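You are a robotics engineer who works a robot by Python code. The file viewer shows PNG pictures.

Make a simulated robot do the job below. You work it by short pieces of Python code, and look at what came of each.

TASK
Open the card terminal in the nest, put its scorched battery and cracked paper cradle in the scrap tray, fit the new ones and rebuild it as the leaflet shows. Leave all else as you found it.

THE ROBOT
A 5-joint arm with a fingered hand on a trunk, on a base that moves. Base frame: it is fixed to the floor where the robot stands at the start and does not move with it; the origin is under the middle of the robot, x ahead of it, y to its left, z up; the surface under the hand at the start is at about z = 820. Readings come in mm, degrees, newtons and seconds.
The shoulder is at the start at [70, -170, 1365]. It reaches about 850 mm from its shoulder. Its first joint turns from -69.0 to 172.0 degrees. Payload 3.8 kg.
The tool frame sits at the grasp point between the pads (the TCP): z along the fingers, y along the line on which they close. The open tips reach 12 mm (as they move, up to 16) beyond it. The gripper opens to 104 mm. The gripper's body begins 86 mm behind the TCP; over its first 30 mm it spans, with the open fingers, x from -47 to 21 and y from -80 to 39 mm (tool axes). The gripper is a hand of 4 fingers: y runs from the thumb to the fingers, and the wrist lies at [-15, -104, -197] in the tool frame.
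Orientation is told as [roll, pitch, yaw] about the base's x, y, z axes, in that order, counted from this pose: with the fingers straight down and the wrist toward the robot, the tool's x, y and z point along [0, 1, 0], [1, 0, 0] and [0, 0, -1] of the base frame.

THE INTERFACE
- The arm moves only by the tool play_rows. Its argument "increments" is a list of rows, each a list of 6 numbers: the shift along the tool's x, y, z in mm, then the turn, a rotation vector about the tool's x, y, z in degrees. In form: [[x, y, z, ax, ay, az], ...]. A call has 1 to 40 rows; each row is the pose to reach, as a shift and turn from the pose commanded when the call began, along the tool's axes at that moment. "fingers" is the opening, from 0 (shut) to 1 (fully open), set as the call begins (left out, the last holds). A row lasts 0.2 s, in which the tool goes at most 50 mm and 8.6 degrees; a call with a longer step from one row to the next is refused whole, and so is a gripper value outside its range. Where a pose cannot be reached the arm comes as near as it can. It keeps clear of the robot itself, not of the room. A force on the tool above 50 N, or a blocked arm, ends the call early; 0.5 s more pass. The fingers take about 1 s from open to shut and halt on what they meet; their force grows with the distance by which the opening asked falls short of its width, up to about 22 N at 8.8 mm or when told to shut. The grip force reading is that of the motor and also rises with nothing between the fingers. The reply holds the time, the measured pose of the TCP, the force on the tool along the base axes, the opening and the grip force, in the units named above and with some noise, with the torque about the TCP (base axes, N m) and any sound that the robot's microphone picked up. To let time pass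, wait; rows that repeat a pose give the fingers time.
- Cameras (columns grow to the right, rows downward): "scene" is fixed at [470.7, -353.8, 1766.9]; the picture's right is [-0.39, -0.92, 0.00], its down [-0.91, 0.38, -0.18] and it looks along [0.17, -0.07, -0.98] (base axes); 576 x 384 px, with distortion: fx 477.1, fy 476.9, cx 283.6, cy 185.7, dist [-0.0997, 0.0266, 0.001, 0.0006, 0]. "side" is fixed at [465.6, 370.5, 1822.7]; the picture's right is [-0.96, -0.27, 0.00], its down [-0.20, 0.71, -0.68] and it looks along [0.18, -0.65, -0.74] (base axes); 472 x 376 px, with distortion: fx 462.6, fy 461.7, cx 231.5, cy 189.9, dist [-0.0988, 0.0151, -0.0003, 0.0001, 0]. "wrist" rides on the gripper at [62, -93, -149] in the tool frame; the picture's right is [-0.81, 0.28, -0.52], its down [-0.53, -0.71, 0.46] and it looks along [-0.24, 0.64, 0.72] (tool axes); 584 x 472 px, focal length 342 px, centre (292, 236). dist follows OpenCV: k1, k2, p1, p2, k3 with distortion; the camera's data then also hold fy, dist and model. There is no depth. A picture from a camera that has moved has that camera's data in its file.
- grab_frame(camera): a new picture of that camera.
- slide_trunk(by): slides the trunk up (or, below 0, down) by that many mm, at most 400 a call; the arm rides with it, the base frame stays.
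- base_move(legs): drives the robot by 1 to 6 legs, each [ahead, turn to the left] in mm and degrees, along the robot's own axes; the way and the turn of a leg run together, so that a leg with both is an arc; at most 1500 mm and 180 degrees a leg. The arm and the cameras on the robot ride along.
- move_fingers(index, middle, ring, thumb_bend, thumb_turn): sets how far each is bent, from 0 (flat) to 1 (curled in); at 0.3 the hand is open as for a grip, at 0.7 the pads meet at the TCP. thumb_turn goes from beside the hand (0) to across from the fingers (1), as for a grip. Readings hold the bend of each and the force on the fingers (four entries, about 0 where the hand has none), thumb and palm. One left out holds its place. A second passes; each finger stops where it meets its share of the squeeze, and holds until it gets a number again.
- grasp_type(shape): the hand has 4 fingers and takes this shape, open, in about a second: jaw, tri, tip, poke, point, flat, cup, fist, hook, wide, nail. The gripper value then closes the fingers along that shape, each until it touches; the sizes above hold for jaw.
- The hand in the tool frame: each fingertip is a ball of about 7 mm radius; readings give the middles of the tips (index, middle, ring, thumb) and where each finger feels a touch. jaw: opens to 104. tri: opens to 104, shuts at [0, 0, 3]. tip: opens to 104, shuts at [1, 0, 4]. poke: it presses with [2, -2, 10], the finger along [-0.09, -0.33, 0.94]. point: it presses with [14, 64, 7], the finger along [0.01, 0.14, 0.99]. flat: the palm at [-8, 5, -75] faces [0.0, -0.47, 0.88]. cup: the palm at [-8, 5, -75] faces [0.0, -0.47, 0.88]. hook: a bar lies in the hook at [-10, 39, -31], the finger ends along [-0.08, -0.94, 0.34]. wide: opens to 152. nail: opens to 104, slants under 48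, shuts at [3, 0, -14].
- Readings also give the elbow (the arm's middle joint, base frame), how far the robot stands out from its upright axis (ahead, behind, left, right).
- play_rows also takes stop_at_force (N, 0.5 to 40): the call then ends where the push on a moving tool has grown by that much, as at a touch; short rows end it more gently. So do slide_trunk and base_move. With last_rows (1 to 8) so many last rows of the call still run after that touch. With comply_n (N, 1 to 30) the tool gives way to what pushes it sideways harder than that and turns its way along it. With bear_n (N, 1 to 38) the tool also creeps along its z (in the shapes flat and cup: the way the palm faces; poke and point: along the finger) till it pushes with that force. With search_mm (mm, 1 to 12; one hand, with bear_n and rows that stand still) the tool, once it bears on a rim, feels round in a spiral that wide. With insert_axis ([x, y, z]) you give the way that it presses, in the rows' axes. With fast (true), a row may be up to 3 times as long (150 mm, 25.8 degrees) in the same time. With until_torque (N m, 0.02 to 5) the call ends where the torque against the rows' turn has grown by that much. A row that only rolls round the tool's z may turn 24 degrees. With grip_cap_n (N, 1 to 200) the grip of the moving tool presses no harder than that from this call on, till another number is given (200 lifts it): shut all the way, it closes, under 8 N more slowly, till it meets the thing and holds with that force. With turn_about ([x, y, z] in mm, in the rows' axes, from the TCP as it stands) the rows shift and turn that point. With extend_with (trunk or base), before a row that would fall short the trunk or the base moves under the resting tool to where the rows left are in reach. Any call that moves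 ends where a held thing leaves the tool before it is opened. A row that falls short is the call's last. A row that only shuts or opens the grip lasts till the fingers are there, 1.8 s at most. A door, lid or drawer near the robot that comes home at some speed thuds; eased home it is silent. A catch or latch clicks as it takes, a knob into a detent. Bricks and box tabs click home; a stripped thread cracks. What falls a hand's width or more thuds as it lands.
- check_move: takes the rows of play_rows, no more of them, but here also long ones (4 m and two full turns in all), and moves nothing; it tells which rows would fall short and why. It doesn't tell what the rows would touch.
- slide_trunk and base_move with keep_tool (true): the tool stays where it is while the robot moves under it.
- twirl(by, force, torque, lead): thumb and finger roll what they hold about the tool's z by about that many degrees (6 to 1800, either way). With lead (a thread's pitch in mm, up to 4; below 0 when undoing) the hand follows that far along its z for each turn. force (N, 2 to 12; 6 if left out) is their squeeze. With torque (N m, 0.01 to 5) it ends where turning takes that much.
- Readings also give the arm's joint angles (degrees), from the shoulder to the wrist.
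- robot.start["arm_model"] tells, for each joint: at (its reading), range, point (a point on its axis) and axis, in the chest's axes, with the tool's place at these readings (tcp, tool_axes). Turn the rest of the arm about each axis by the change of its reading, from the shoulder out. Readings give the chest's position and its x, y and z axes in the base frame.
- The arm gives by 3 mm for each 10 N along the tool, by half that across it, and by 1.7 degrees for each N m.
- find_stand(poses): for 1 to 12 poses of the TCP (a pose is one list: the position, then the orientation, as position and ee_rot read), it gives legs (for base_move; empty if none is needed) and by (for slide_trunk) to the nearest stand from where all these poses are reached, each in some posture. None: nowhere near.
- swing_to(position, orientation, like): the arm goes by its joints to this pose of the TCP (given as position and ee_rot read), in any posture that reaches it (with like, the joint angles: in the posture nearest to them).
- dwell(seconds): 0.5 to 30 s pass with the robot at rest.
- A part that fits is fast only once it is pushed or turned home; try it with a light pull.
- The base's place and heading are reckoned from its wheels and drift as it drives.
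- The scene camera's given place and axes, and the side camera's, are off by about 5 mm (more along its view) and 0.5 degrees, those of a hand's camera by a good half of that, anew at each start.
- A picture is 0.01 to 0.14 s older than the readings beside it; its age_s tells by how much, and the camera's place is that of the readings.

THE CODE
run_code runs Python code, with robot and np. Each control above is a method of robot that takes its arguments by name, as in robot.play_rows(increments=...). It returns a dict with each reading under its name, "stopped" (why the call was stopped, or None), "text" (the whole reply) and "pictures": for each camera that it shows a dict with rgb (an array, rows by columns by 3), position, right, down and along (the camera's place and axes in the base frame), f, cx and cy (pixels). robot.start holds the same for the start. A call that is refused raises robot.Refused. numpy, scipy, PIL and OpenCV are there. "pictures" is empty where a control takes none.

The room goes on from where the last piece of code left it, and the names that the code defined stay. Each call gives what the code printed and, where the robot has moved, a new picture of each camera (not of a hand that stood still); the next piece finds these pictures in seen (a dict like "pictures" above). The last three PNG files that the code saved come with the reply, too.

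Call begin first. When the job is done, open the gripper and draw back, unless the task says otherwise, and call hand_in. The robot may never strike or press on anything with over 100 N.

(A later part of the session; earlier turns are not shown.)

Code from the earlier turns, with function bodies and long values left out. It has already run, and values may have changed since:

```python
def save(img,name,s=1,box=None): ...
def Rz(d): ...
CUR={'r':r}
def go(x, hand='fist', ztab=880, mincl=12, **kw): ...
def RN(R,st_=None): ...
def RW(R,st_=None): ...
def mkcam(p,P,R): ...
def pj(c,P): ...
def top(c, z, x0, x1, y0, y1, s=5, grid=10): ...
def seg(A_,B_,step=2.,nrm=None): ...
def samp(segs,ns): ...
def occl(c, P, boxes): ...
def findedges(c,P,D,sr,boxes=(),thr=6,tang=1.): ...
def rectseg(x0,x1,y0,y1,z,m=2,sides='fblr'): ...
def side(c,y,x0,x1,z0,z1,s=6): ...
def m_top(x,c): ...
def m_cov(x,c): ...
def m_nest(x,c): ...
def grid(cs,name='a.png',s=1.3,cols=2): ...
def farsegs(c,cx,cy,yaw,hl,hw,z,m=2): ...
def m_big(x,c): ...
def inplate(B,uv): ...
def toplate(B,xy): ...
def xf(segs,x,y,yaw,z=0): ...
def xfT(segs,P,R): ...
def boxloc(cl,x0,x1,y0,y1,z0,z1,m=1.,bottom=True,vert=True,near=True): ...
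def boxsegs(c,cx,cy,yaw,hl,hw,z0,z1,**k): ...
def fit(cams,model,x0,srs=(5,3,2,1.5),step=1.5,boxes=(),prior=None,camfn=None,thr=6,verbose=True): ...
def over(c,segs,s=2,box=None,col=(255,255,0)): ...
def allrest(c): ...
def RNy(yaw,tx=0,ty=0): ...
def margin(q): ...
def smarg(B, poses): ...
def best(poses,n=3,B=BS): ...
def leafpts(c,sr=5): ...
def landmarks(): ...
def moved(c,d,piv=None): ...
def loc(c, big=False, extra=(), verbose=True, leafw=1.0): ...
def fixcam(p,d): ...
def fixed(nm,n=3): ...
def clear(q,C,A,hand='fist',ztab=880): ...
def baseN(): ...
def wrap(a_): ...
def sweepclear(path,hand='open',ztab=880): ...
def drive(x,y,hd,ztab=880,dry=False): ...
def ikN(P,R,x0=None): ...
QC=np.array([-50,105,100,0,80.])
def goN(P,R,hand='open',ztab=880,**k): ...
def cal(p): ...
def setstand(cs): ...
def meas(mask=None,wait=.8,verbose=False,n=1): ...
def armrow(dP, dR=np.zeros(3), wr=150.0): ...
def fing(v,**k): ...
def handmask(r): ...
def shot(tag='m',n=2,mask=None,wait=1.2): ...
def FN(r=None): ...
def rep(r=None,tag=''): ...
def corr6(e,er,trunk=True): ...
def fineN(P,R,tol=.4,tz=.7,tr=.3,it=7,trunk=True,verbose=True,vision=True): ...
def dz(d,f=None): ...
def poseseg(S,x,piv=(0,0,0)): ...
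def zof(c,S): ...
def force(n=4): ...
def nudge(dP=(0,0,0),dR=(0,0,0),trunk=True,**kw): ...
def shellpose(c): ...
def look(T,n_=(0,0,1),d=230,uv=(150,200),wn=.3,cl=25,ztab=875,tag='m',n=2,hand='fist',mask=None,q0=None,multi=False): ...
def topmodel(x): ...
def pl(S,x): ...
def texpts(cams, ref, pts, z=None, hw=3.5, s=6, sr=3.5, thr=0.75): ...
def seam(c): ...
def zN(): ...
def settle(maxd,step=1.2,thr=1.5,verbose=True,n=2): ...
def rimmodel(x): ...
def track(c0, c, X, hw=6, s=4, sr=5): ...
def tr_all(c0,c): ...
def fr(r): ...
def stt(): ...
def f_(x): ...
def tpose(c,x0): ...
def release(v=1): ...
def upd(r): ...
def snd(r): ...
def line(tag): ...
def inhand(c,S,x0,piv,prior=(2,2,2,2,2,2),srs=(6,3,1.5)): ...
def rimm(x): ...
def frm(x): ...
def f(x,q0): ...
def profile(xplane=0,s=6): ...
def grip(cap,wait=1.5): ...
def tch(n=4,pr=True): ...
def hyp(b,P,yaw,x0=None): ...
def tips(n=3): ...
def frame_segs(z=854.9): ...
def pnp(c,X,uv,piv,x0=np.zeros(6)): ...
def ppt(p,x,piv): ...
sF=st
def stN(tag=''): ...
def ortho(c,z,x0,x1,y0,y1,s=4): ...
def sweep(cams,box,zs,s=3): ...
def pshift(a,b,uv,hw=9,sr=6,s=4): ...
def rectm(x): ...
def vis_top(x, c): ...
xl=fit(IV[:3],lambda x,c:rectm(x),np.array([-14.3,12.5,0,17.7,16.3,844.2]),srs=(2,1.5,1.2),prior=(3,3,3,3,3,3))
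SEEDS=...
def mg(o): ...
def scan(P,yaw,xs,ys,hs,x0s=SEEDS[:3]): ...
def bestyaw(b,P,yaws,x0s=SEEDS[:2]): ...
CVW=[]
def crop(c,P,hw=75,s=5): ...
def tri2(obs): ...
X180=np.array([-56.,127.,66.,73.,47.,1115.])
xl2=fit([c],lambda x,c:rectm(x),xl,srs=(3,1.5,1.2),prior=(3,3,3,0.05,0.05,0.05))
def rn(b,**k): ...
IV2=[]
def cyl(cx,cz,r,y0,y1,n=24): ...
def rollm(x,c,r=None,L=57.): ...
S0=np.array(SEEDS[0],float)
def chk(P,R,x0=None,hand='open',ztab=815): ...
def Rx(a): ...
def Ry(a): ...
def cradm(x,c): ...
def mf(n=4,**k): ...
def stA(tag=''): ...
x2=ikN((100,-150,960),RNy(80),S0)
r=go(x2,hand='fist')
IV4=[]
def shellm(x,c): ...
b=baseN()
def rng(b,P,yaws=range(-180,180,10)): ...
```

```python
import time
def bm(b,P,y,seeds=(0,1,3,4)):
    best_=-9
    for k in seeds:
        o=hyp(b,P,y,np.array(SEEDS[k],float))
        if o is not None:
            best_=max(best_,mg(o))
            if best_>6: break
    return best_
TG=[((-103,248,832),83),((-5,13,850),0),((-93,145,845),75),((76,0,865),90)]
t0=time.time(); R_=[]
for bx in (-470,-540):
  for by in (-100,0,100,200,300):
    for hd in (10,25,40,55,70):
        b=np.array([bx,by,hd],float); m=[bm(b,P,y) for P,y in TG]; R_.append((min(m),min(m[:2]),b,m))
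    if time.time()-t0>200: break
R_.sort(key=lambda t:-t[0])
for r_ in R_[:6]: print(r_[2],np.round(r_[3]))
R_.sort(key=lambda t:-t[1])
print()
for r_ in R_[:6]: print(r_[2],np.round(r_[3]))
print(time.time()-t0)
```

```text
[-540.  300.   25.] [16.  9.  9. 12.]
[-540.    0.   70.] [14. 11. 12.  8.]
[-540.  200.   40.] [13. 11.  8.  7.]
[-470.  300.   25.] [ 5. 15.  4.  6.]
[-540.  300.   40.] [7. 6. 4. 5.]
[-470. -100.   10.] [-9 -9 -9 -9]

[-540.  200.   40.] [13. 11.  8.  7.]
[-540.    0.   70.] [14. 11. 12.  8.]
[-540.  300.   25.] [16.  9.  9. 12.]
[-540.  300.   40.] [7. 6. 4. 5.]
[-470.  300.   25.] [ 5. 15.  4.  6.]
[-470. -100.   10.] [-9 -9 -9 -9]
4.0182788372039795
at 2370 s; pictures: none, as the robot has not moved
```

```python
TG2=[((18.7,-164.2,828.4),-20.4),((-39.7,-1.2,840),0),((-0.2,-247,824),-20),((8.9,-343,828),0)]
R_=[]
for bx in (-500,-520,-540,-570):
  for by in (240,270,300,330,360):
    for hd in (10,15,20,25,30,35):
        b=np.array([bx,by,hd],float); m=[bm(b,P,y) for P,y in TG]
        if min(m)>5: m+=[bm(b,P,y) for P,y in TG2]; R_.append((min(m[:4]),b,m))
R_.sort(key=lambda t:-t[0])
for r_ in R_[:14]: print(r_[1],np.round(r_[2]))
print(QC)
```

```text
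[-540.  300.   25.] [16.  9.  9. 12.  2. 12.  6. 10.]
[-500.  330.   15.] [ 9. 10. 11. 11.  3. 12.  6. 11.]
[-520.  330.   20.] [14. 10.  9. 13.  3. 12.  6. -9.]
[-520.  300.   20.] [10.  9. 11. 15.  2. 11.  6. 11.]
[-520.  270.   25.] [ 9.  9. 10. 11.  3. 13.  8. 12.]
[-500.  360.   15.] [13. 11.  8.  9.  4. 12.  6. -9.]
[-570.  300.   30.] [15.  9.  8. 11.  1. 12.  5. -9.]
[-540.  270.   30.] [15.  9.  8. 10.  3. 14.  8. 12.]
[-540.  240.   35.] [14. 11.  8.  8.  5. 19. 11. 14.]
[-570.  270.   35.] [14.  9.  8.  9.  2. 15.  7.  9.]
[-520.  240.   30.] [ 8.  9.  9.  9.  5. 15. 10. 14.]
[-520.  300.   25.] [13. 10.  8. 10.  4. 14.  8. 11.]
[-540.  330.   25.] [15. 10.  7. 11.  3. 13.  6. -9.]
[-540.  270.   25.] [12.  7. 11. 13. -9. 11.  6. 11.]
[-50. 105. 100.   0.  80.]
at 2370 s; pictures: none, as the robot has not moved
```

```python
go(np.r_[QC,1400]); drive(-535,285,27)
x=ikN((-20,60,1000),RNy(40),S0); print(x); go(x)
c=loc(shot(),big=True); setstand([c])
c=loc(shot(),big=True); setstand([c]); print(baseN())
```

```text
legs [[0.0, 7.97], [706.2, 0.0], [0.0, -68.33]] clear [123.3, 'table']
base [-533.29  287.1    27.98] None []
[ -53.81   88.38  102.16   -4.96   78.72 1454.97]
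loc [ -8.63 -11.74  -0.13   0.    -0.    -1.39] edges 247 mad 0.09 leaf 95 mad 0.05 sd [0.15 0.14 0.18]
stand 5 shift [13.36  8.52  0.13] yaw 1.39 res [[0.0, 0.0, 0.0]]
loc [ 0.   -0.03 -0.02  0.   -0.01 -0.  ] edges 247 mad 0.09 leaf 95 mad 0.05 sd [0.15 0.14 0.18]
stand 5 shift [0.01 0.03 0.02] yaw 0.00 res [[0.0, 0.0, 0.0]]
[-537.14  290.46   26.59]
at 2389 s; pictures: scene, wrist, side
```

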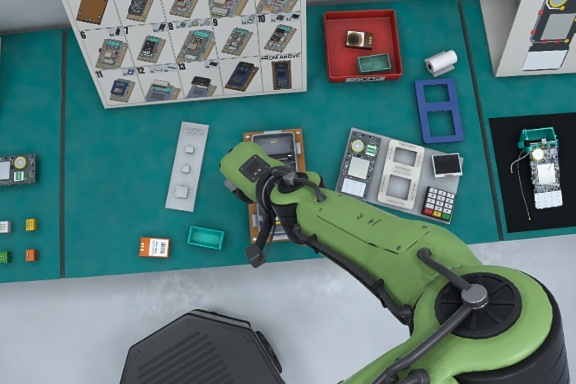

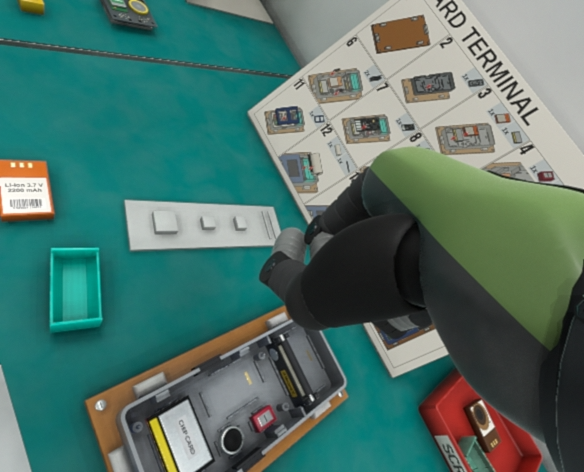

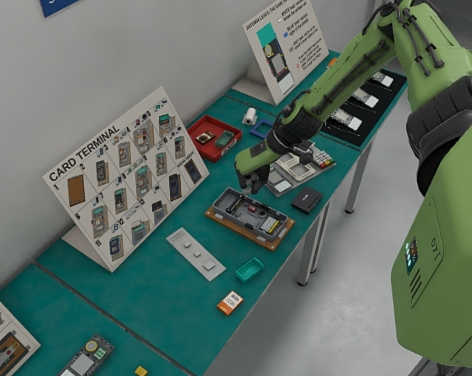

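```python
NV=[]
for T,n_,d,uv in [((-100,230,830),(0,0,1),170,(170,220)),((-100,200,830),(-0.1,-0.6,1),180,(170,220)),((-100,200,830),(-0.6,0.1,1),180,(170,220))]:
    try:
        c=look(T,n_,d,uv=uv,ztab=865,wn=.5); c=loc(c); NV.append(c)
    except Exception as e: print('fail',T,n_,e)
print([np.round(c['position']) for c in NV])
grid(NV,'a.png',1.5)
save(np.hstack([top(c,832.3,-135,-65,210,285,8,10) for c in NV]),'b.png')
```

```text
look [ -52.24   88.5   108.7    -0.16   93.97 1299.6 ] [-13.98 -44.25  55.06  22.99  22.95  11.99] [21.6, 'table']
loc [-0.08  0.21  0.    0.01  0.   -0.02] edges 70 mad 0.07 leaf 64 mad 0.04 sd [0.21 0.09 0.18]
look [ -51.35   92.8   104.04    9.    100.97 1284.95] [ 16.99 -18.61  33.56   9.05   3.27   5.78] [21.9, 'table']
loc [-0.25  0.55  0.23  0.02  0.01 -0.01] edges 63 mad 0.25 leaf 57 mad 0.05 sd [0.21 0.14 0.2 ]
look [ -51.07  100.76  104.36    4.67   80.16 1276.91] [ 25.19 -45.15  35.87  -2.62  32.99   2.22] [22.6, 'table']
loc [-0.12 -0.38  0.15 -0.02  0.04  0.01] edges 114 mad 0.25 leaf 27 mad 0.13 sd [0.18 0.12 0.21]
[array([-150.,   87., 1028.]), array([-123.,   77., 1034.]), array([-111.,   72., 1023.])]
at 2401 s; pictures: scene, wrist, side, a.png, b.png
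```

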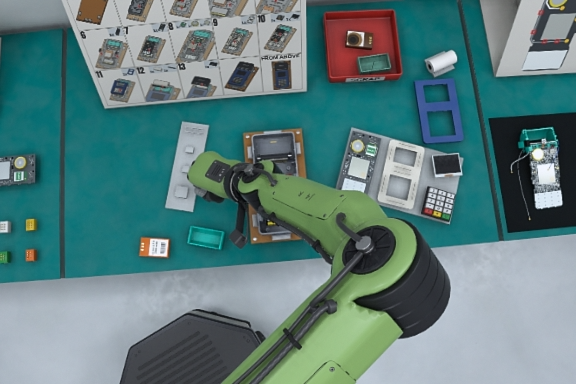

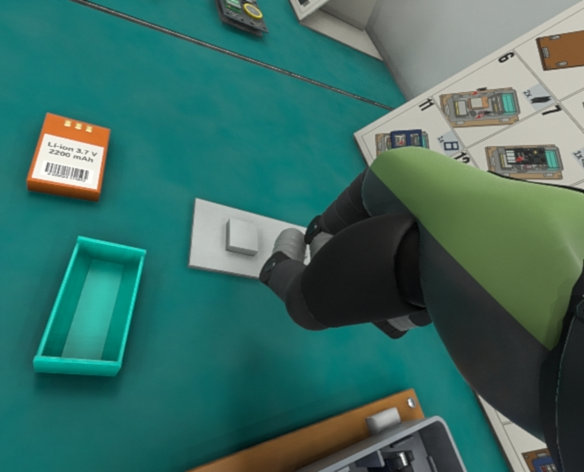

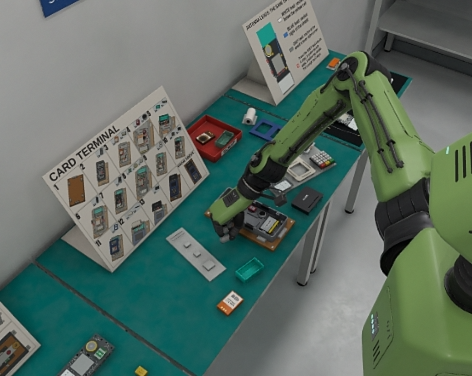

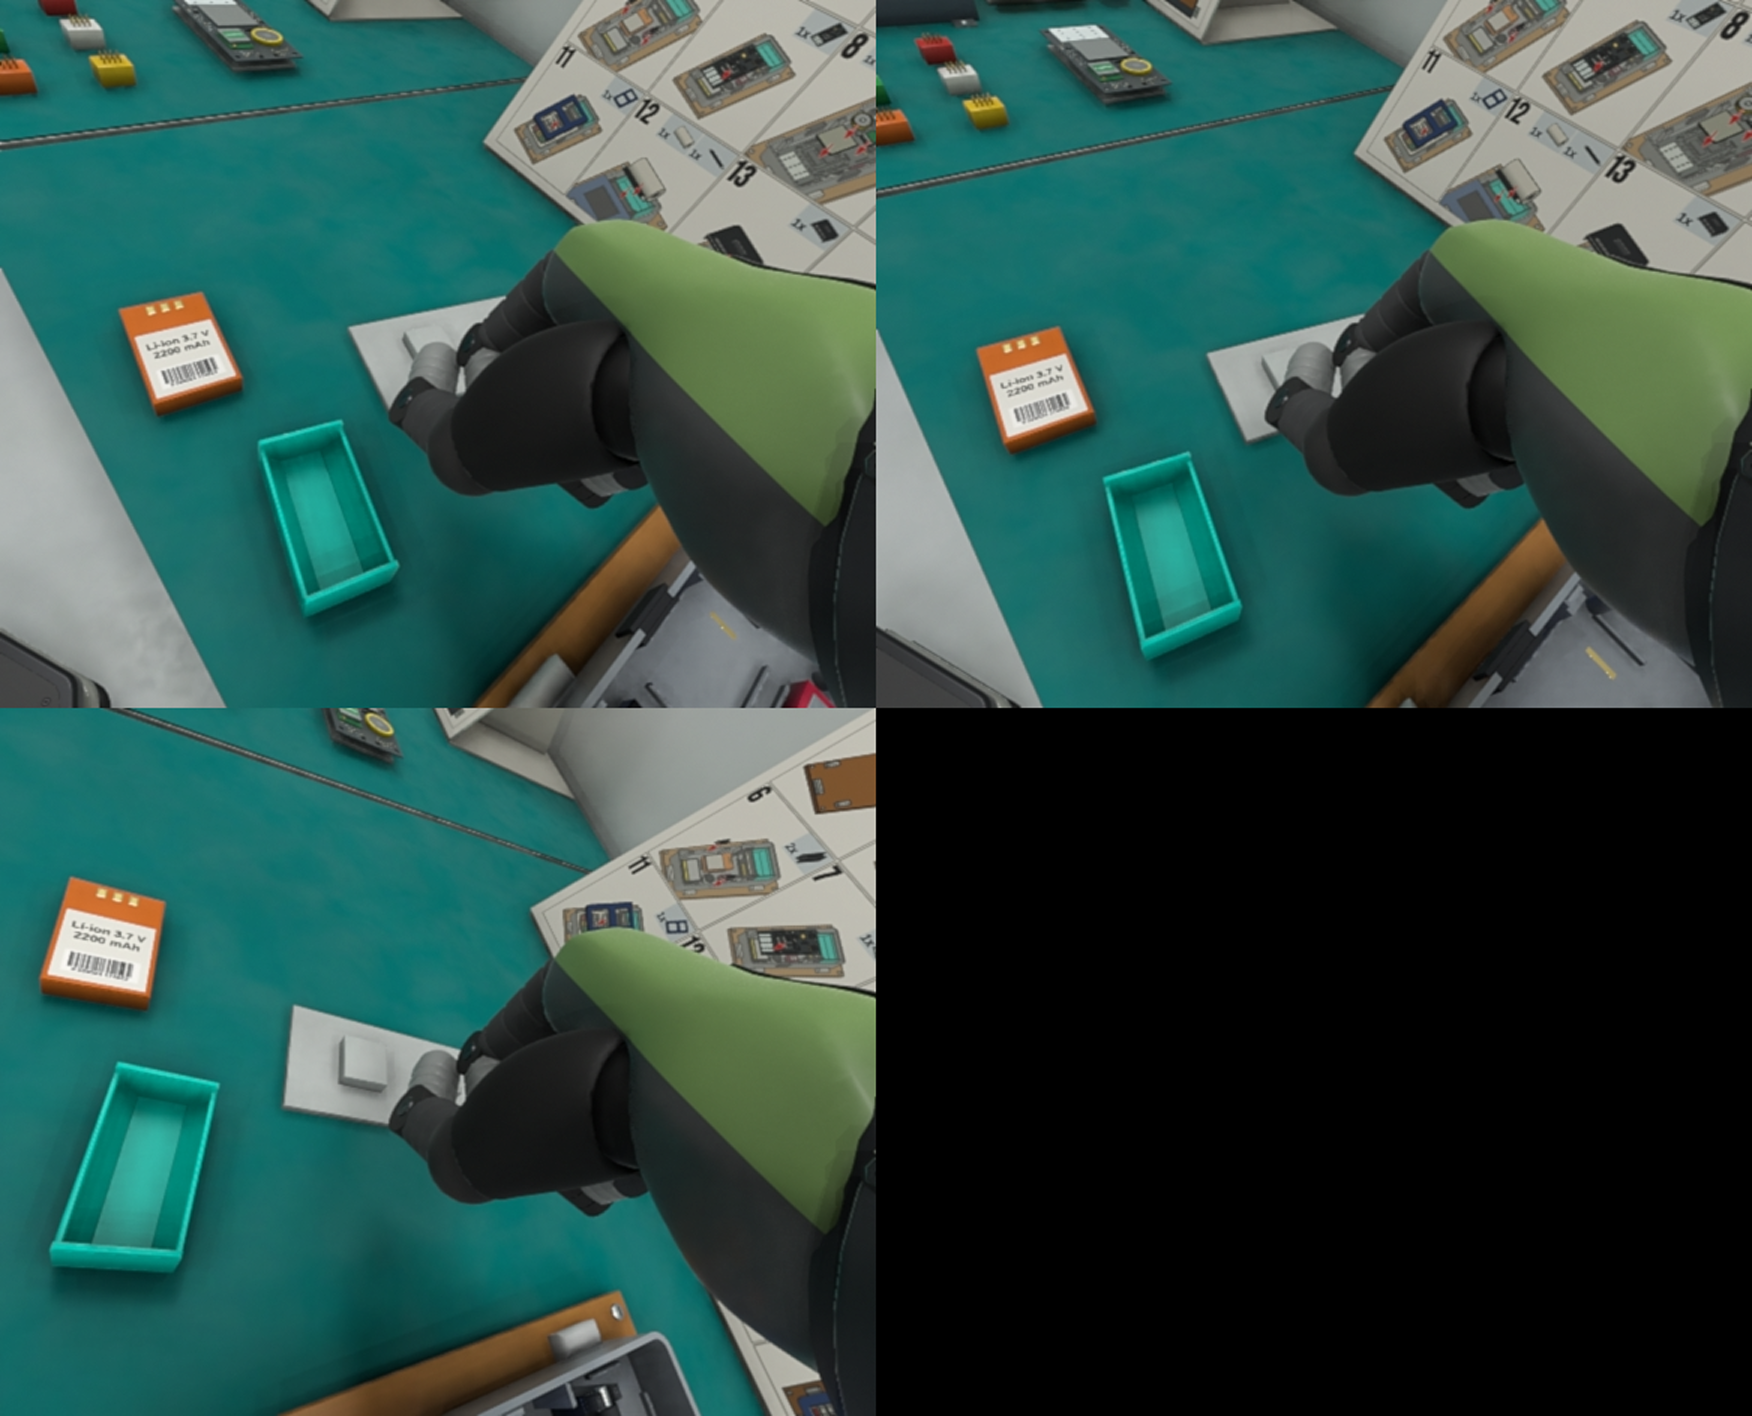

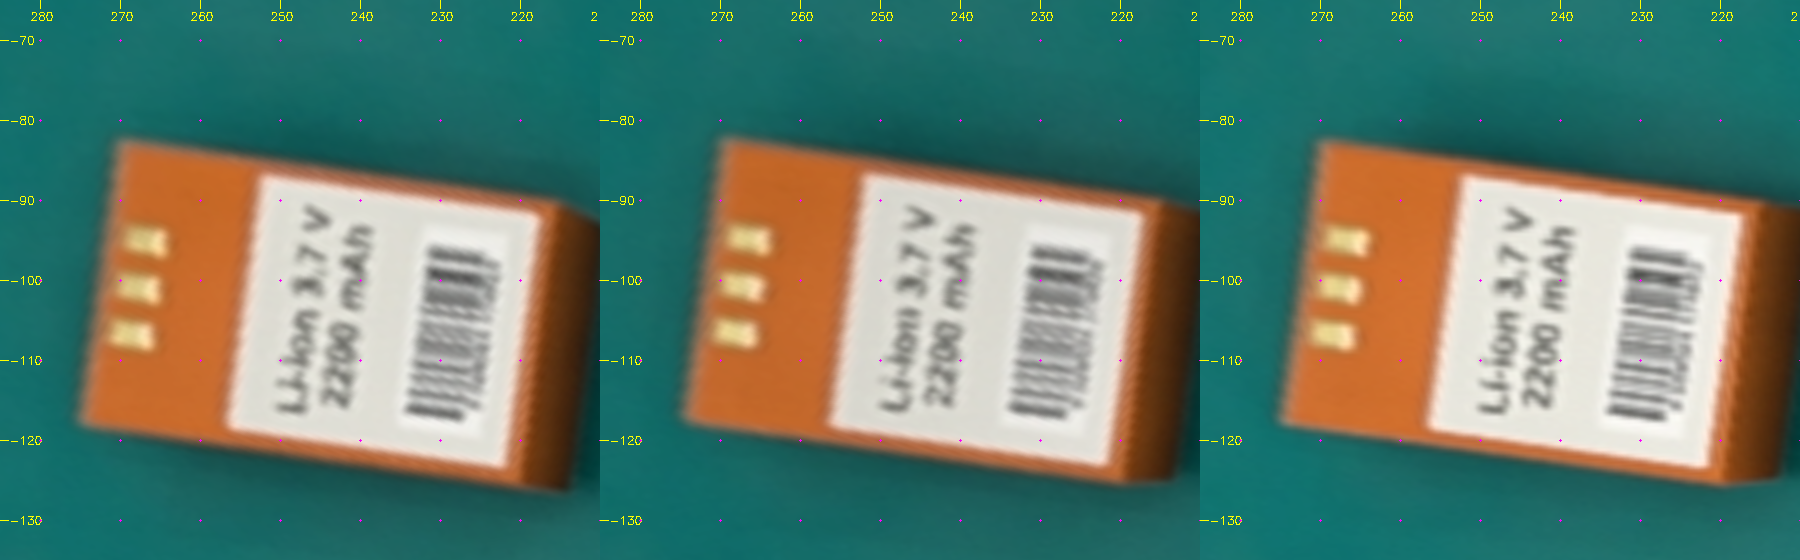

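```python
def batS(hx=27.5,hy=17.7,lx=-8.5,lhx=17.6,lhy=16.0):
    return rectseg(-hx,hx,-hy,hy,0,m=2)+rectseg(lx-lhx,lx+lhx,-lhy,lhy,0,m=2,sides='b')
def batm(x,c):
    S=batS(*x[4:9]); Rr=Rz(x[2]); return [(Rr@np.array(a)+[x[0],x[1],x[3]],Rr@np.array(b)+[x[0],x[1],x[3]]) for a,b in S]
def labm(x,c): return rectm(x)
print(xl,xl2,[np.round(c['position']) for c in CVW])
xlb=fit(NV+list(CVW),labm,[-105,236.5,82,17.6,16,832],srs=(3,2,1.5))
xlb1=fit(NV,labm,xlb,srs=(2,1.5),prior=[3,3,3,3,3,.02])
def bat4(x,c): return rectm(x)
xbt=fit(NV+list(CVW),bat4,[-104,245,82,27.5,17.7,xlb[5]],srs=(2,1.5),prior=[3,3,3,3,3,.02])
ims=[]
for c in NV[:2]:
    u,v=pj(c,np.array([-104,245,830.])).ravel()[:2]; box=(int(u-60),int(v-60),int(u-60)+120,int(v-60)+120)
    ims.append(over(c,rectm(xlb)+rectm(xbt)+rectm(np.r_[xbt[:5],821.6]),7,box))
grid(ims,'c.png',1)
```

```text
[-14.37  12.58   0.18  17.71  16.21 844.33] [-13.57  13.31   0.06  17.71  16.22 844.33] [array([-57.,  21., 967.]), array([ 10.,  75., 970.]), array([ -29.,   56., 1028.]), array([ -2., 121., 966.])]
fit [-105.17  236.8    81.98   17.61   16.1   832.47] n 494 mad 0.31 inl 0.79 sd [0.03 0.1  0.17 0.06 0.03 0.1 ]
fit [-105.2   236.72   81.93   17.62   16.07  832.47] n 240 mad 0.14 inl 1.00 sd [0.03 0.06 0.18 0.06 0.03 0.01]
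fit [-103.97  245.07   82.07   27.53   17.96  832.47] n 613 mad 0.34 inl 0.72 sd [0.03 0.07 0.12 0.07 0.03 0.01]
at 2401 s; pictures: c.png
```

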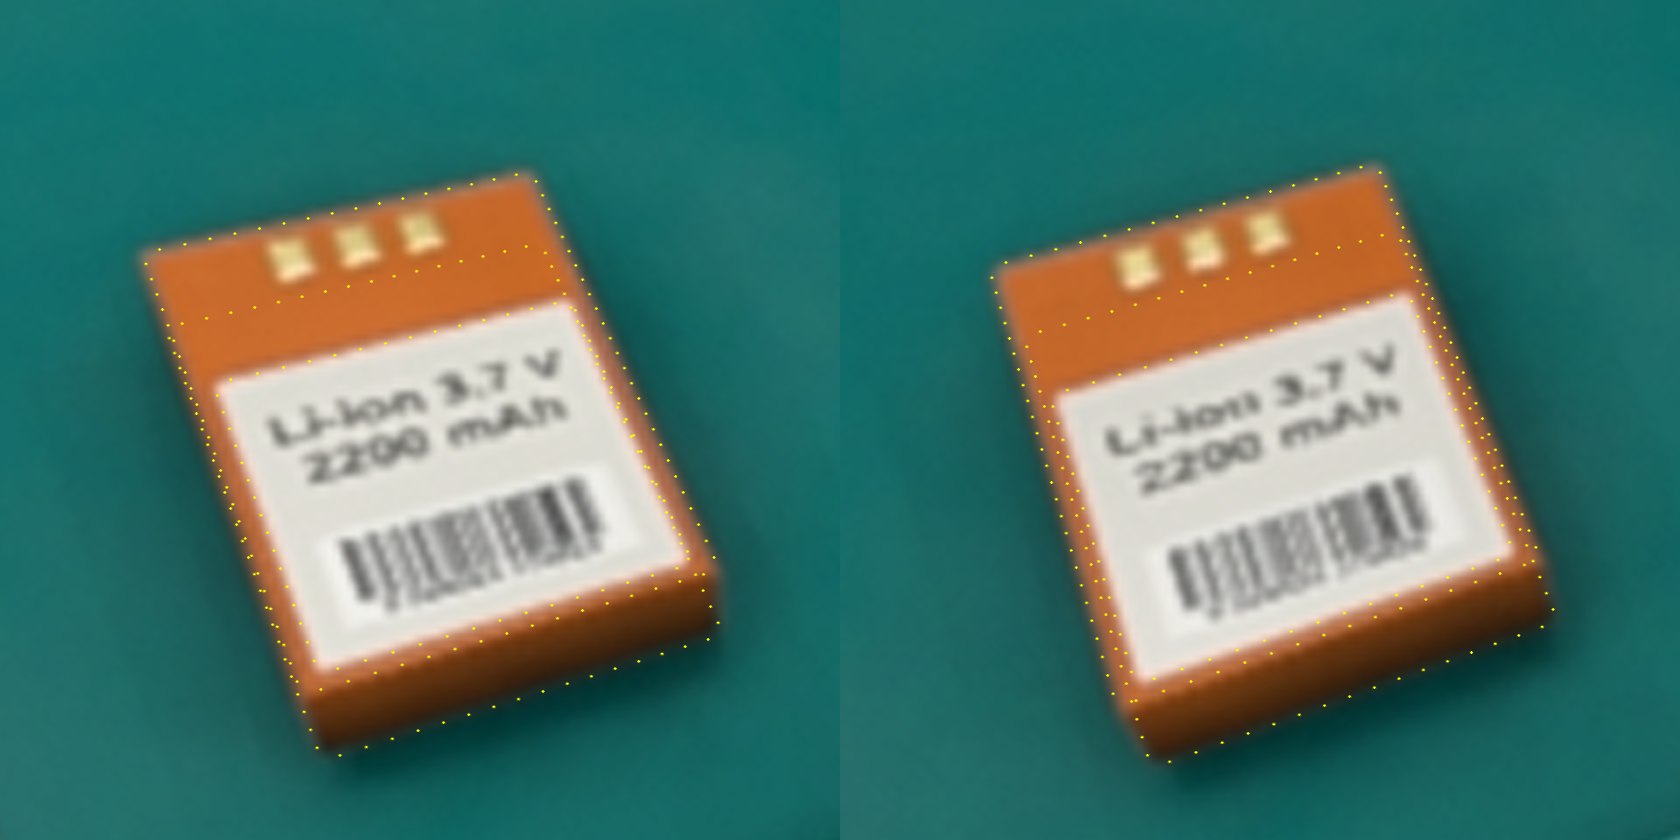

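```python
R_B=RNy(82.0); PB=np.array([-104.0,245.1,835.2])
print(chk(PB,R_B,S0), chk((-5.5,12.6,850),Ry(3)@RNy(0),S0), chk((-5.5,12.6,850),Ry(3)@RNy(0),np.array(SEEDS[3],float)))
x=ikN(PB+[0,0,70],R_B,S0); go(x,hand='fist',ztab=860)
upd(robot.grasp_type(shape='tip')); fing(0.60,grip_cap_n=200); upd(robot.dwell(seconds=1)); T=tips()
dz(-52)
c=fineN(PB+[0,0,17],R_B,tol=.4,tz=1.5,tr=.3,it=5)
xl3=fit([c],labm,xlb1,srs=(3,2,1.5),prior=[3,3,3,.02,.02,.02])
for t in T[[0,3]]: print(np.round(c['P']+c['R']@t,1))
```

```text
([-47.2, 120.6, 128.9, -3.8, 76.6, 1165.9], 15.1, [7.2, 'table']) ([-61.4, 99.7, 105.6, -30.3, 122.5, 1301.9], 4.6, [18.9, 'table']) ([-61.4, 99.7, 105.6, -30.3, 122.5, 1301.9], 4.6, [18.9, 'table'])
bend [0.46, 0.93, 0.95, 0.46, 1.0] idx [ 0.1 37.9  3. ] mid [ -8.6  -3.6 -48.1] ring [-25.2  -7.4 -54.7] thb [ -0.3 -38.7   3.3]
fine 1 err [ 0.2  -0.04 -0.36] [ 0.04 -0.01 -0.05]
fit [-105.63  237.58   81.92   17.62   16.07  832.47] n 58 mad 0.10 inl 1.00 sd [0.06 0.09 0.33 0.01 0.01 0.01]
[-98.6 282.6 848.9]
[-108.9  206.7  848.5]
at 2413 s; pictures: scene, wrist, side
```

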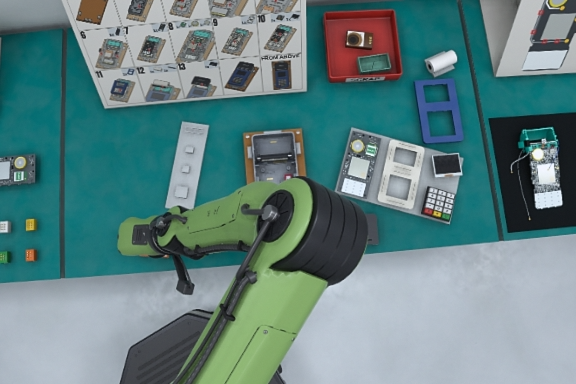

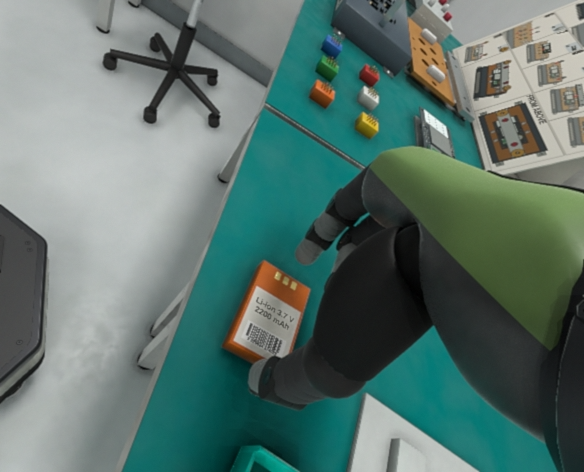

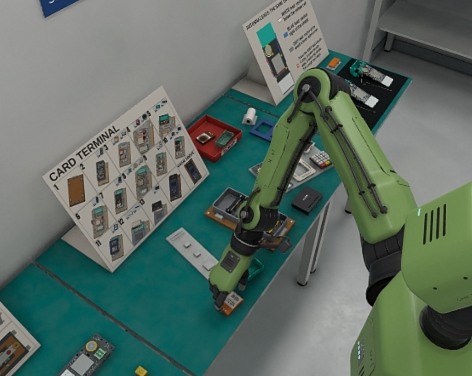

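```python
nudge((-0.5,0.6,0),trunk=False)
dz(-12); F=sF('dn'); c=meas(); 
dz(-(c['P'][2]-835.0)); F,c=stN('dn')
xl3=fit([c],labm,xlb1,srs=(3,2,1.5),prior=[3,3,3,.02,.02,.02])
if c['P'][2]>835.7: dz(-1.1)
grip(3); grip(8)
F,cn0=stN('g')
xl3=fit([cn0],labm,xl3,srs=(3,2,1.5),prior=[3,3,3,.02,.02,.02])
save(over(cn0,rectm(xl3),4,(190,220,390,420)),'a.png')
```

```text
dn z 840.3 F [-0.5  0.3  0.8] M [-0.01  0.01 -0.01] ff [0.0, 0.0, 0.0, 0.0, 0.1, 0.1] w 61.4 gf 0.0
dn z 834.9 F [-0.1  0.2  0.2] M [ 0.01 -0.03 -0.  ] ff [0.1, 0.0, 0.0, 0.0, 0.0, 0.0] w 61.4 gf 0.0
    P [-104.2  245.3  834.5] touch [] tips [[-99.0, 282.8, 831.5], [-109.3, 206.9, 831.2]]
fit [-105.61  237.36   81.82   17.62   16.07  832.47] n 44 mad 0.06 inl 1.00 sd [0.06 0.1  0.33 0.01 0.01 0.01]
grip w 52.0 3.0 [2.6, 0.0, 0.0, 0.1, 2.4, 0.1] tips [[0.2, 32.5, 4.2], [-9.1, -4.1, -52.9], [-25.1, -6.0, -60.9], [-0.6, -34.8, 3.0]] touch [[0.2, 27.6, 5.3], None, None, [0.7, -29.5, 4.7]] F [-0.56  0.76  1.1 ]
grip w 49.3 7.8 [7.4, 0.1, 0.0, 0.0, 7.4, 0.1] tips [[0.4, 30.9, 3.4], [-9.4, -3.1, -59.1], [-25.4, -4.3, -66.0], [-0.3, -34.1, 3.3]] touch [[-0.5, 26.5, 5.4], None, None, [0.4, -28.9, 4.8]] F [-0.67 -0.22  1.1 ]
g z 834.9 F [0.7 0.4 1.8] M [-0.02  0.01 -0.02] ff [7.6, 0.1, 0.0, 0.0, 7.3, 0.0] w 49.3 gf 7.9
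    P [-104.2  245.5  834.8] touch [[-100.6, 272.7, 829.6], [-109.1, 216.7, 829.8]] tips [[-100.3, 276.2, 831.5], [-108.7, 211.7, 831.5]]
fit [-105.27  238.6    82.08   17.62   16.07  832.47] n 24 mad 0.02 inl 0.96 sd [0.07 0.21 0.38 0.01 0.01 0.01]
at 2425 s; pictures: scene, wrist, side, a.png
```

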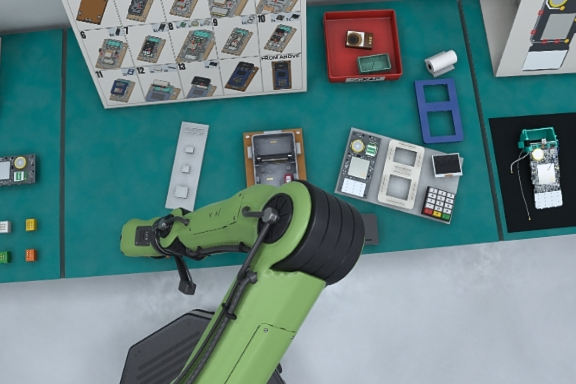

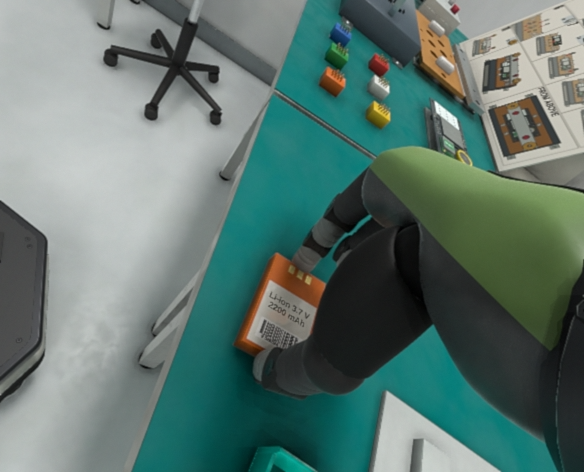

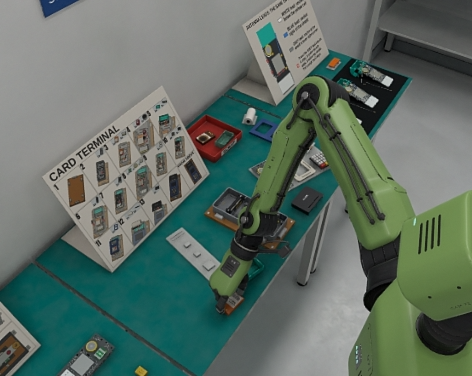

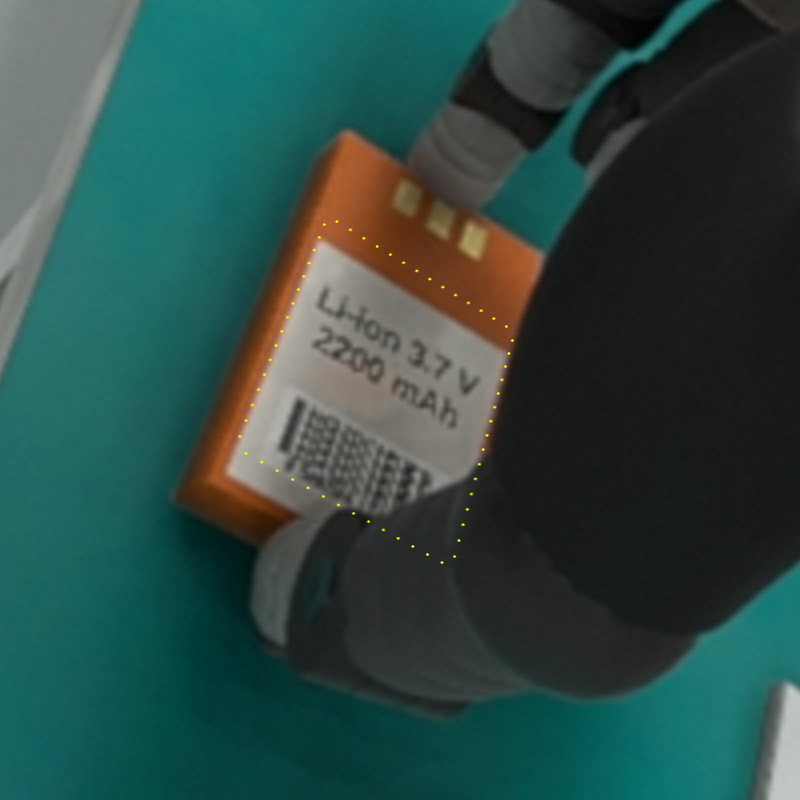

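```python
SB=rectseg(-26.1,9.1,-16.07,16.07,0,m=1.5,sides='bl')+[([-26.1,2,0],[-26.1,14.5,0]),([27.5,8,0],[27.5,16,0]),([27.5,-16,0],[27.5,-10,0])]
def pose6(x): return np.array(x[:3]),Rz(x[3])@Ry(x[5])@Rx(x[4])
def mk(S):
    def m(x,c):
        P_,R_=pose6(x); return [(P_+R_@np.array(a,float),P_+R_@np.array(b,float)) for a,b in S]
    return m
xb=fit([cn0],mk(SB),[-104.4,244,832.47,82,0,0],srs=(5,3,2,1.5),prior=[3,3,.02,3,.02,.02])
def totool(c,x):
    P_,R_=pose6(x); return c['R'].T@(P_-c['P']), c['R'].T@R_
BT=totool(cn0,xb); print(BT[0])
im1=over(cn0,mk(SB)(xb,cn0),4,(190,220,390,420))
for d in (2,3,10): dz(d); F=sF('up')
dz(45); F,cn1=stN('air')
UVN=[(262,300),(243,338),(296,272),(278,255),(285,315)]
print(np.round(pshift(cn0['rgb'],cn1['rgb'],UVN,hw=7),2))
xb1=np.r_[cn1['P']+cn1['R']@BT[0],xb[3:]]
save(np.hstack([im1,over(cn1,mk(SB)(xb1,cn1),4,(190,220,390,420))]),'a.png')
```

```text
fit [-104.62  243.28  832.47   82.11    0.      0.  ] n 45 mad 0.03 inl 0.98 sd [0.07 0.08 0.01 0.3  0.01 0.01]
[ 0.11 -2.27  2.37]
up z 836.9 F [-0.   0.3 -0.5] M [ 0.02 -0.02 -0.  ] ff [6.8, 0.0, 0.1, 0.0, 6.3, 0.0] w 48.6 gf 7.8
up z 841.0 F [-0.6 -0.4  3.2] M [-0.02  0.03  0.  ] ff [8.0, 0.0, 0.0, 0.0, 8.0, 0.0] w 40.0 gf 7.6
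up z 850.2 F [-0.   0.6 -0.2] M [-0.01  0.04 -0.02] ff [0.0, 0.1, 0.0, 0.1, 0.1, 0.0] w 0.1 gf 7.8
air z 893.7 F [-0.6  0.3 -0. ] M [0.02 0.02 0.02] ff [0.1, 0.0, 0.0, 0.1, 0.0, 0.0] w 0.1 gf 8.2
    P [-105.   245.6  893.7] touch [] tips [[-106.8, 250.1, 889.9], [-104.9, 239.1, 891.1]]
[[ 1.97 -6.    0.21]
 [-2.81 -2.18  0.35]
 [ 0.27 -1.16  0.26]
 [-4.39 -6.   -0.18]
 [-6.   -6.    0.14]]
at 2434 s; pictures: scene, wrist, side, a.png
```

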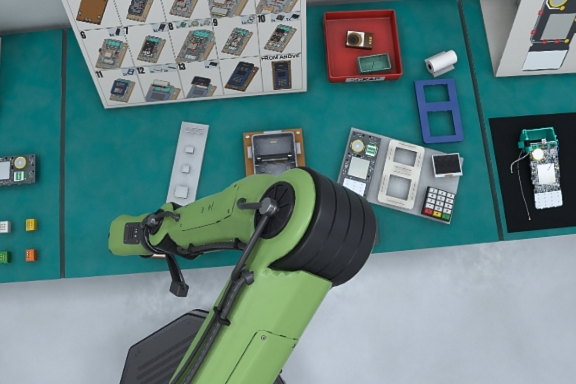

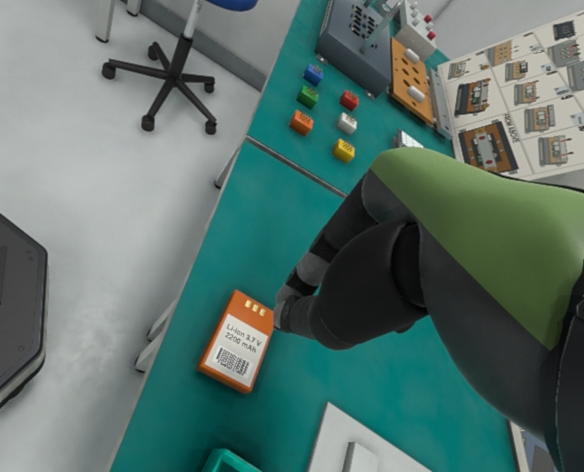

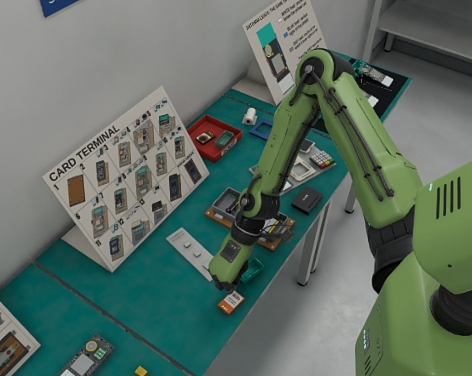

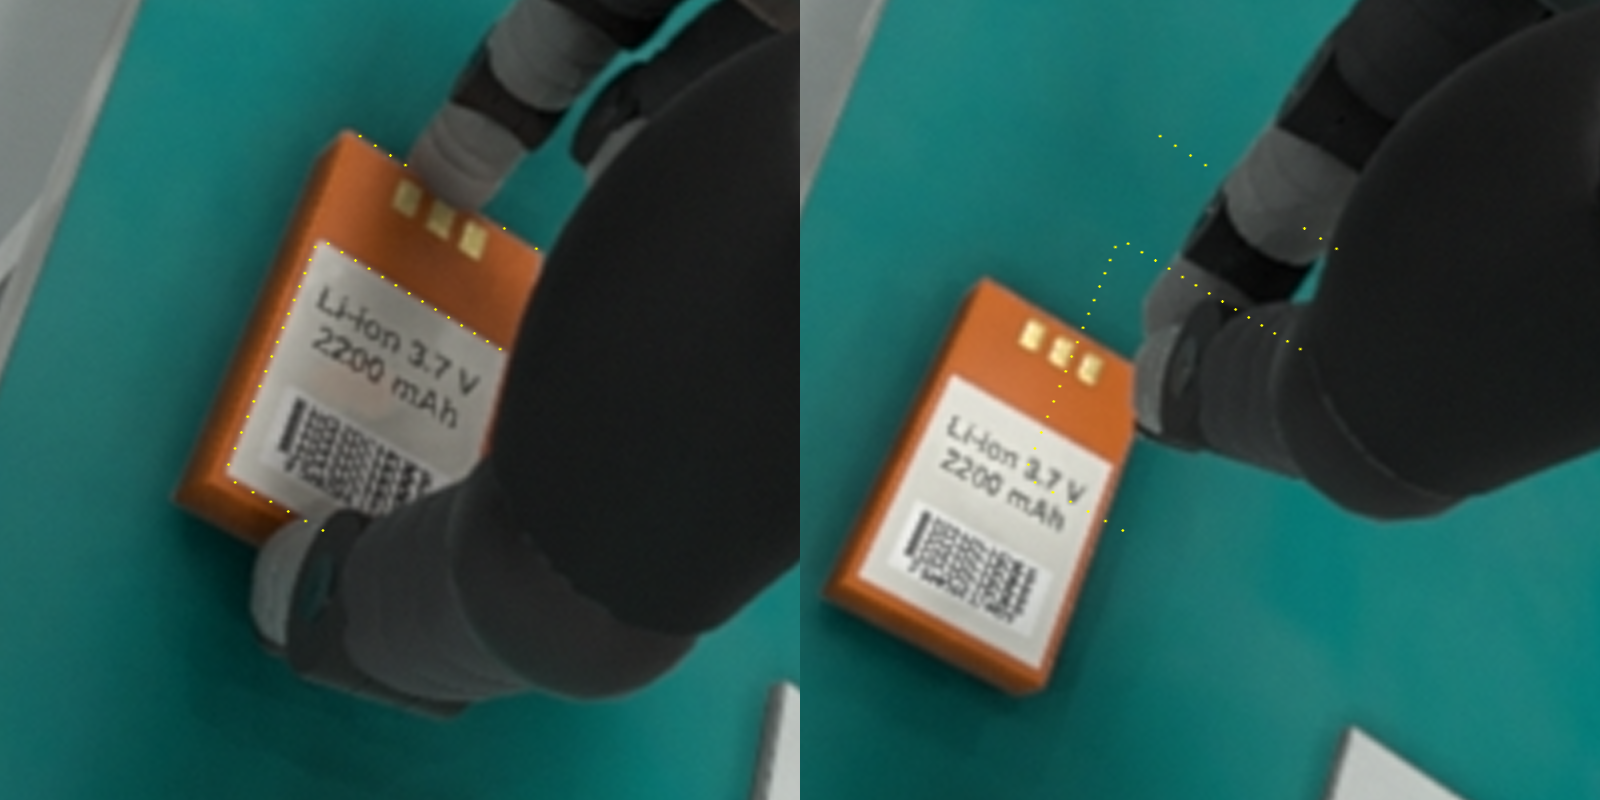

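```python
xb=fit([cn1],mk(rectseg(-26.1,9.1,-16.07,16.07,0,m=1.5)),[-104.6,243.5,832.47,82,0,0],srs=(6,4,2,1.5),prior=[3,3,.02,3,.02,.02])
release(0.60)
R_B=RNy(xb[3]); PB=np.r_[xb[:2]+(Rz(xb[3])@[0.8,0,0])[:2],835.2]
dz(-45); c=fineN(PB+[0,0,12],R_B,tol=.4,tz=1.5,tr=.3,it=5)
xb=fit([c],mk(SB),xb,srs=(4,2,1.5),prior=[3,3,.02,3,.02,.02])
dz(-11); F=settle(7,1.1,2.0)
F,c=stN('dn')
xb=fit([c],mk(SB),xb,srs=(4,2,1.5),prior=[3,3,.02,3,.02,.02]); print(totool(c,xb)[0])
```

```text
fit [-104.89  242.65  832.47   81.81   -0.      0.  ] n 80 mad 0.04 inl 1.00 sd [0.06 0.06 0.01 0.24 0.01 0.01]
released w 60.7 [0.0, 0.0, 0.0, 0.1, 0.1, 0.0] []
fine 1 err [ 0.11 -0.18 -0.25] [-0.01  0.    0.15]
fit [-104.93  242.44  832.47   81.68   -0.      0.  ] n 55 mad 0.04 inl 1.00 sd [0.08 0.07 0.01 0.28 0.01 0.01]
settle 834.6:-0.9 833.7:-1.0 832.3:0.3 831.7:0.6 832.0:4.5 F [ 0.1  -1.28  4.5   0.17 -0.03 -0.01]
dn z 831.5 F [ 0.1 -0.2  2.4] M [-0.05  0.04  0.01] ff [1.0, 0.0, 0.1, 0.0, 1.3, 0.1] w 63.1 gf 0.1
    P [-104.4  243.9  831.5] touch [[-100.8, 286.3, 818.8]] tips [[-98.7, 282.8, 827.4], [-109.8, 205.3, 828.0]]
fit [-104.77  243.79  832.47   81.43    0.      0.  ] n 45 mad 0.03 inl 0.91 sd [0.07 0.09 0.01 0.31 0.01 0.01]
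[ 0.41 -0.12 -1.  ]
at 2447 s; pictures: scene, wrist, side
```

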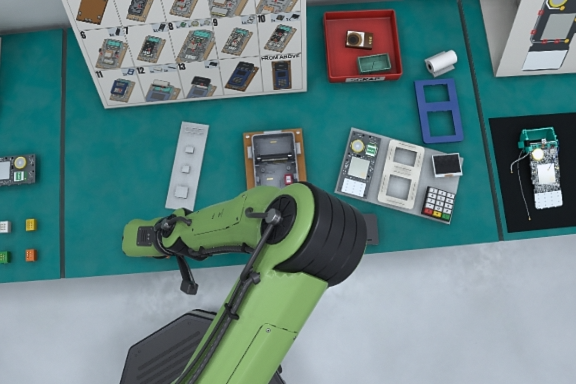

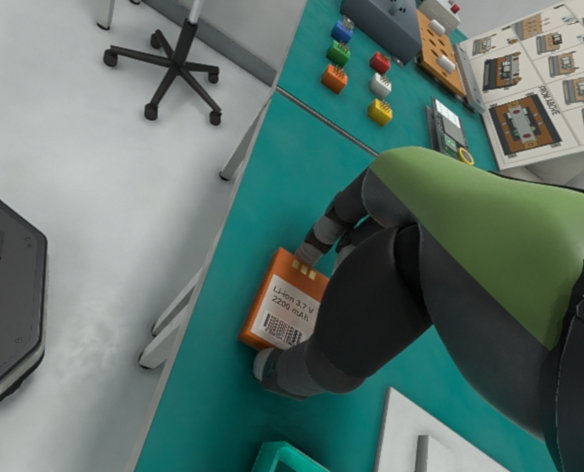

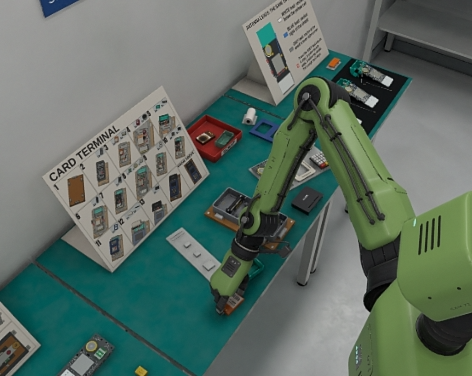

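```python
xb=fit([c],mk(SB),np.r_[xb[0]+1,xb[1]+1.5,829.9,xb[3:]],srs=(4,2,1.5),prior=[3,3,.02,3,.02,.02]); bt=totool(c,xb)[0]; print(bt)
xz=fit([c],mk(SB),xb,srs=(2,1.5),prior=[5,5,5,3,.02,.02]); print(totool(c,xz)[0])
```

```text
fit [-103.71  245.47  829.9    81.57   -0.      0.  ] n 45 mad 0.03 inl 1.00 sd [0.08 0.09 0.01 0.31 0.01 0.01]
[-0.4   1.68  1.58]
fit [-104.13  244.82  830.9    81.55   -0.      0.  ] n 44 mad 0.02 inl 1.00 sd [0.23 0.35 0.55 0.3  0.01 0.01]
[-0.08  0.98  0.57]
at 2447 s; pictures: none, as the robot has not moved
```

```python
grip(3); grip(6)
F,cn0=stN('g')
xb=fit([cn0],mk(SB),xb-[0.3,2.5,-0.4,0,0,0],srs=(5,3,2,1.5),prior=[3,3,.02,3,.02,.02]); BT=totool(cn0,xb); print(BT[0])
w0=CUR['r']['width']
for d in (1.5,1.5,2,3,6):
    dz(d); F=sF('up')
    if CUR['r']['width']<w0-2.5: break
F,cn1=stN('air')
print(np.round(pshift(cn0['rgb'],cn1['rgb'],[(262,300),(296,272),(285,315),(268,325)],hw=7),2))
```

```text
grip w 54.0 3.0 [4.0, 0.1, 0.0, 0.0, 3.1, 0.0] tips [[-0.2, 35.3, 3.1], [-8.7, -4.0, -52.5], [-25.7, -5.4, -61.2], [0.4, -33.4, 2.8]] touch [[2.1, 34.5, 8.6], None, None, [1.9, -32.6, 7.9]] F [1.3  0.21 4.6 ]
grip w 51.4 6.2 [6.9, 0.0, 0.0, 0.1, 7.9, 0.0] tips [[-1.0, 32.9, 4.2], [-8.7, -3.3, -57.9], [-25.1, -3.9, -65.1], [0.4, -33.4, 2.8]] touch [[-0.5, 30.2, 5.3], None, None, [1.4, -30.1, 6.1]] F [-0.13  0.06  3.2 ]
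g z 831.4 F [-0.1 -0.2  4. ] M [-0.03  0.03  0.05] ff [6.9, 0.0, 0.0, 0.1, 7.8, 0.0] w 51.4 gf 5.6
    P [-104.6  243.8  831.6] touch [[-100.3, 273.6, 827.0], [-110.4, 213.6, 826.5]] tips [[-99.0, 276.2, 827.4], [-109.7, 210.8, 828.7]]
fit [-104.16  244.72  830.3    81.63   -0.      0.  ] n 46 mad 0.03 inl 1.00 sd [0.08 0.09 0.01 0.32 0.01 0.01]
[-0.31  0.97  1.26]
up z 831.7 F [ 0.  -0.7  2.3] M [ 0.06  0.01 -0.01] ff [8.0, 0.1, 0.1, 0.0, 6.0, 0.0] w 51.5 gf 5.7
up z 833.2 F [ 0.1  0.6 -0.7] M [-0.01 -0.01  0.01] ff [5.5, 0.0, 0.0, 0.1, 5.6, 0.0] w 51.8 gf 6.1
up z 835.2 F [0.1 0.4 0.2] M [-0.02 -0.02 -0.01] ff [5.4, 0.0, 0.1, 0.0, 5.5, 0.1] w 51.8 gf 6.1
up z 839.2 F [ 0.   0.3 -1. ] M [0.02 0.01 0.  ] ff [5.7, 0.0, 0.0, 0.1, 5.7, 0.0] w 51.8 gf 5.9
up z 844.4 F [-0.3 -0.2  0.3] M [ 0.01  0.01 -0.01] ff [5.7, 0.1, 0.0, 0.1, 5.6, 0.0] w 51.8 gf 6.4
air z 844.4 F [ 0.1  0.3 -0. ] M [ 0. -0. -0.] ff [5.7, 0.1, 0.0, 0.0, 5.7, 0.1] w 51.8 gf 6.1
    P [-104.6  242.9  844.7] touch [[-100.7, 271.6, 840.7], [-107.4, 216.1, 841.4]] tips [[-100.3, 276.7, 840.3], [-109.6, 209.9, 841.9]]
[[-0.73  1.81  0.99]
 [-0.29 -0.21  0.99]
 [-0.06 -0.31  0.96]
 [ 0.   -0.26  0.99]]
at 2462 s; pictures: scene, wrist, side
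```

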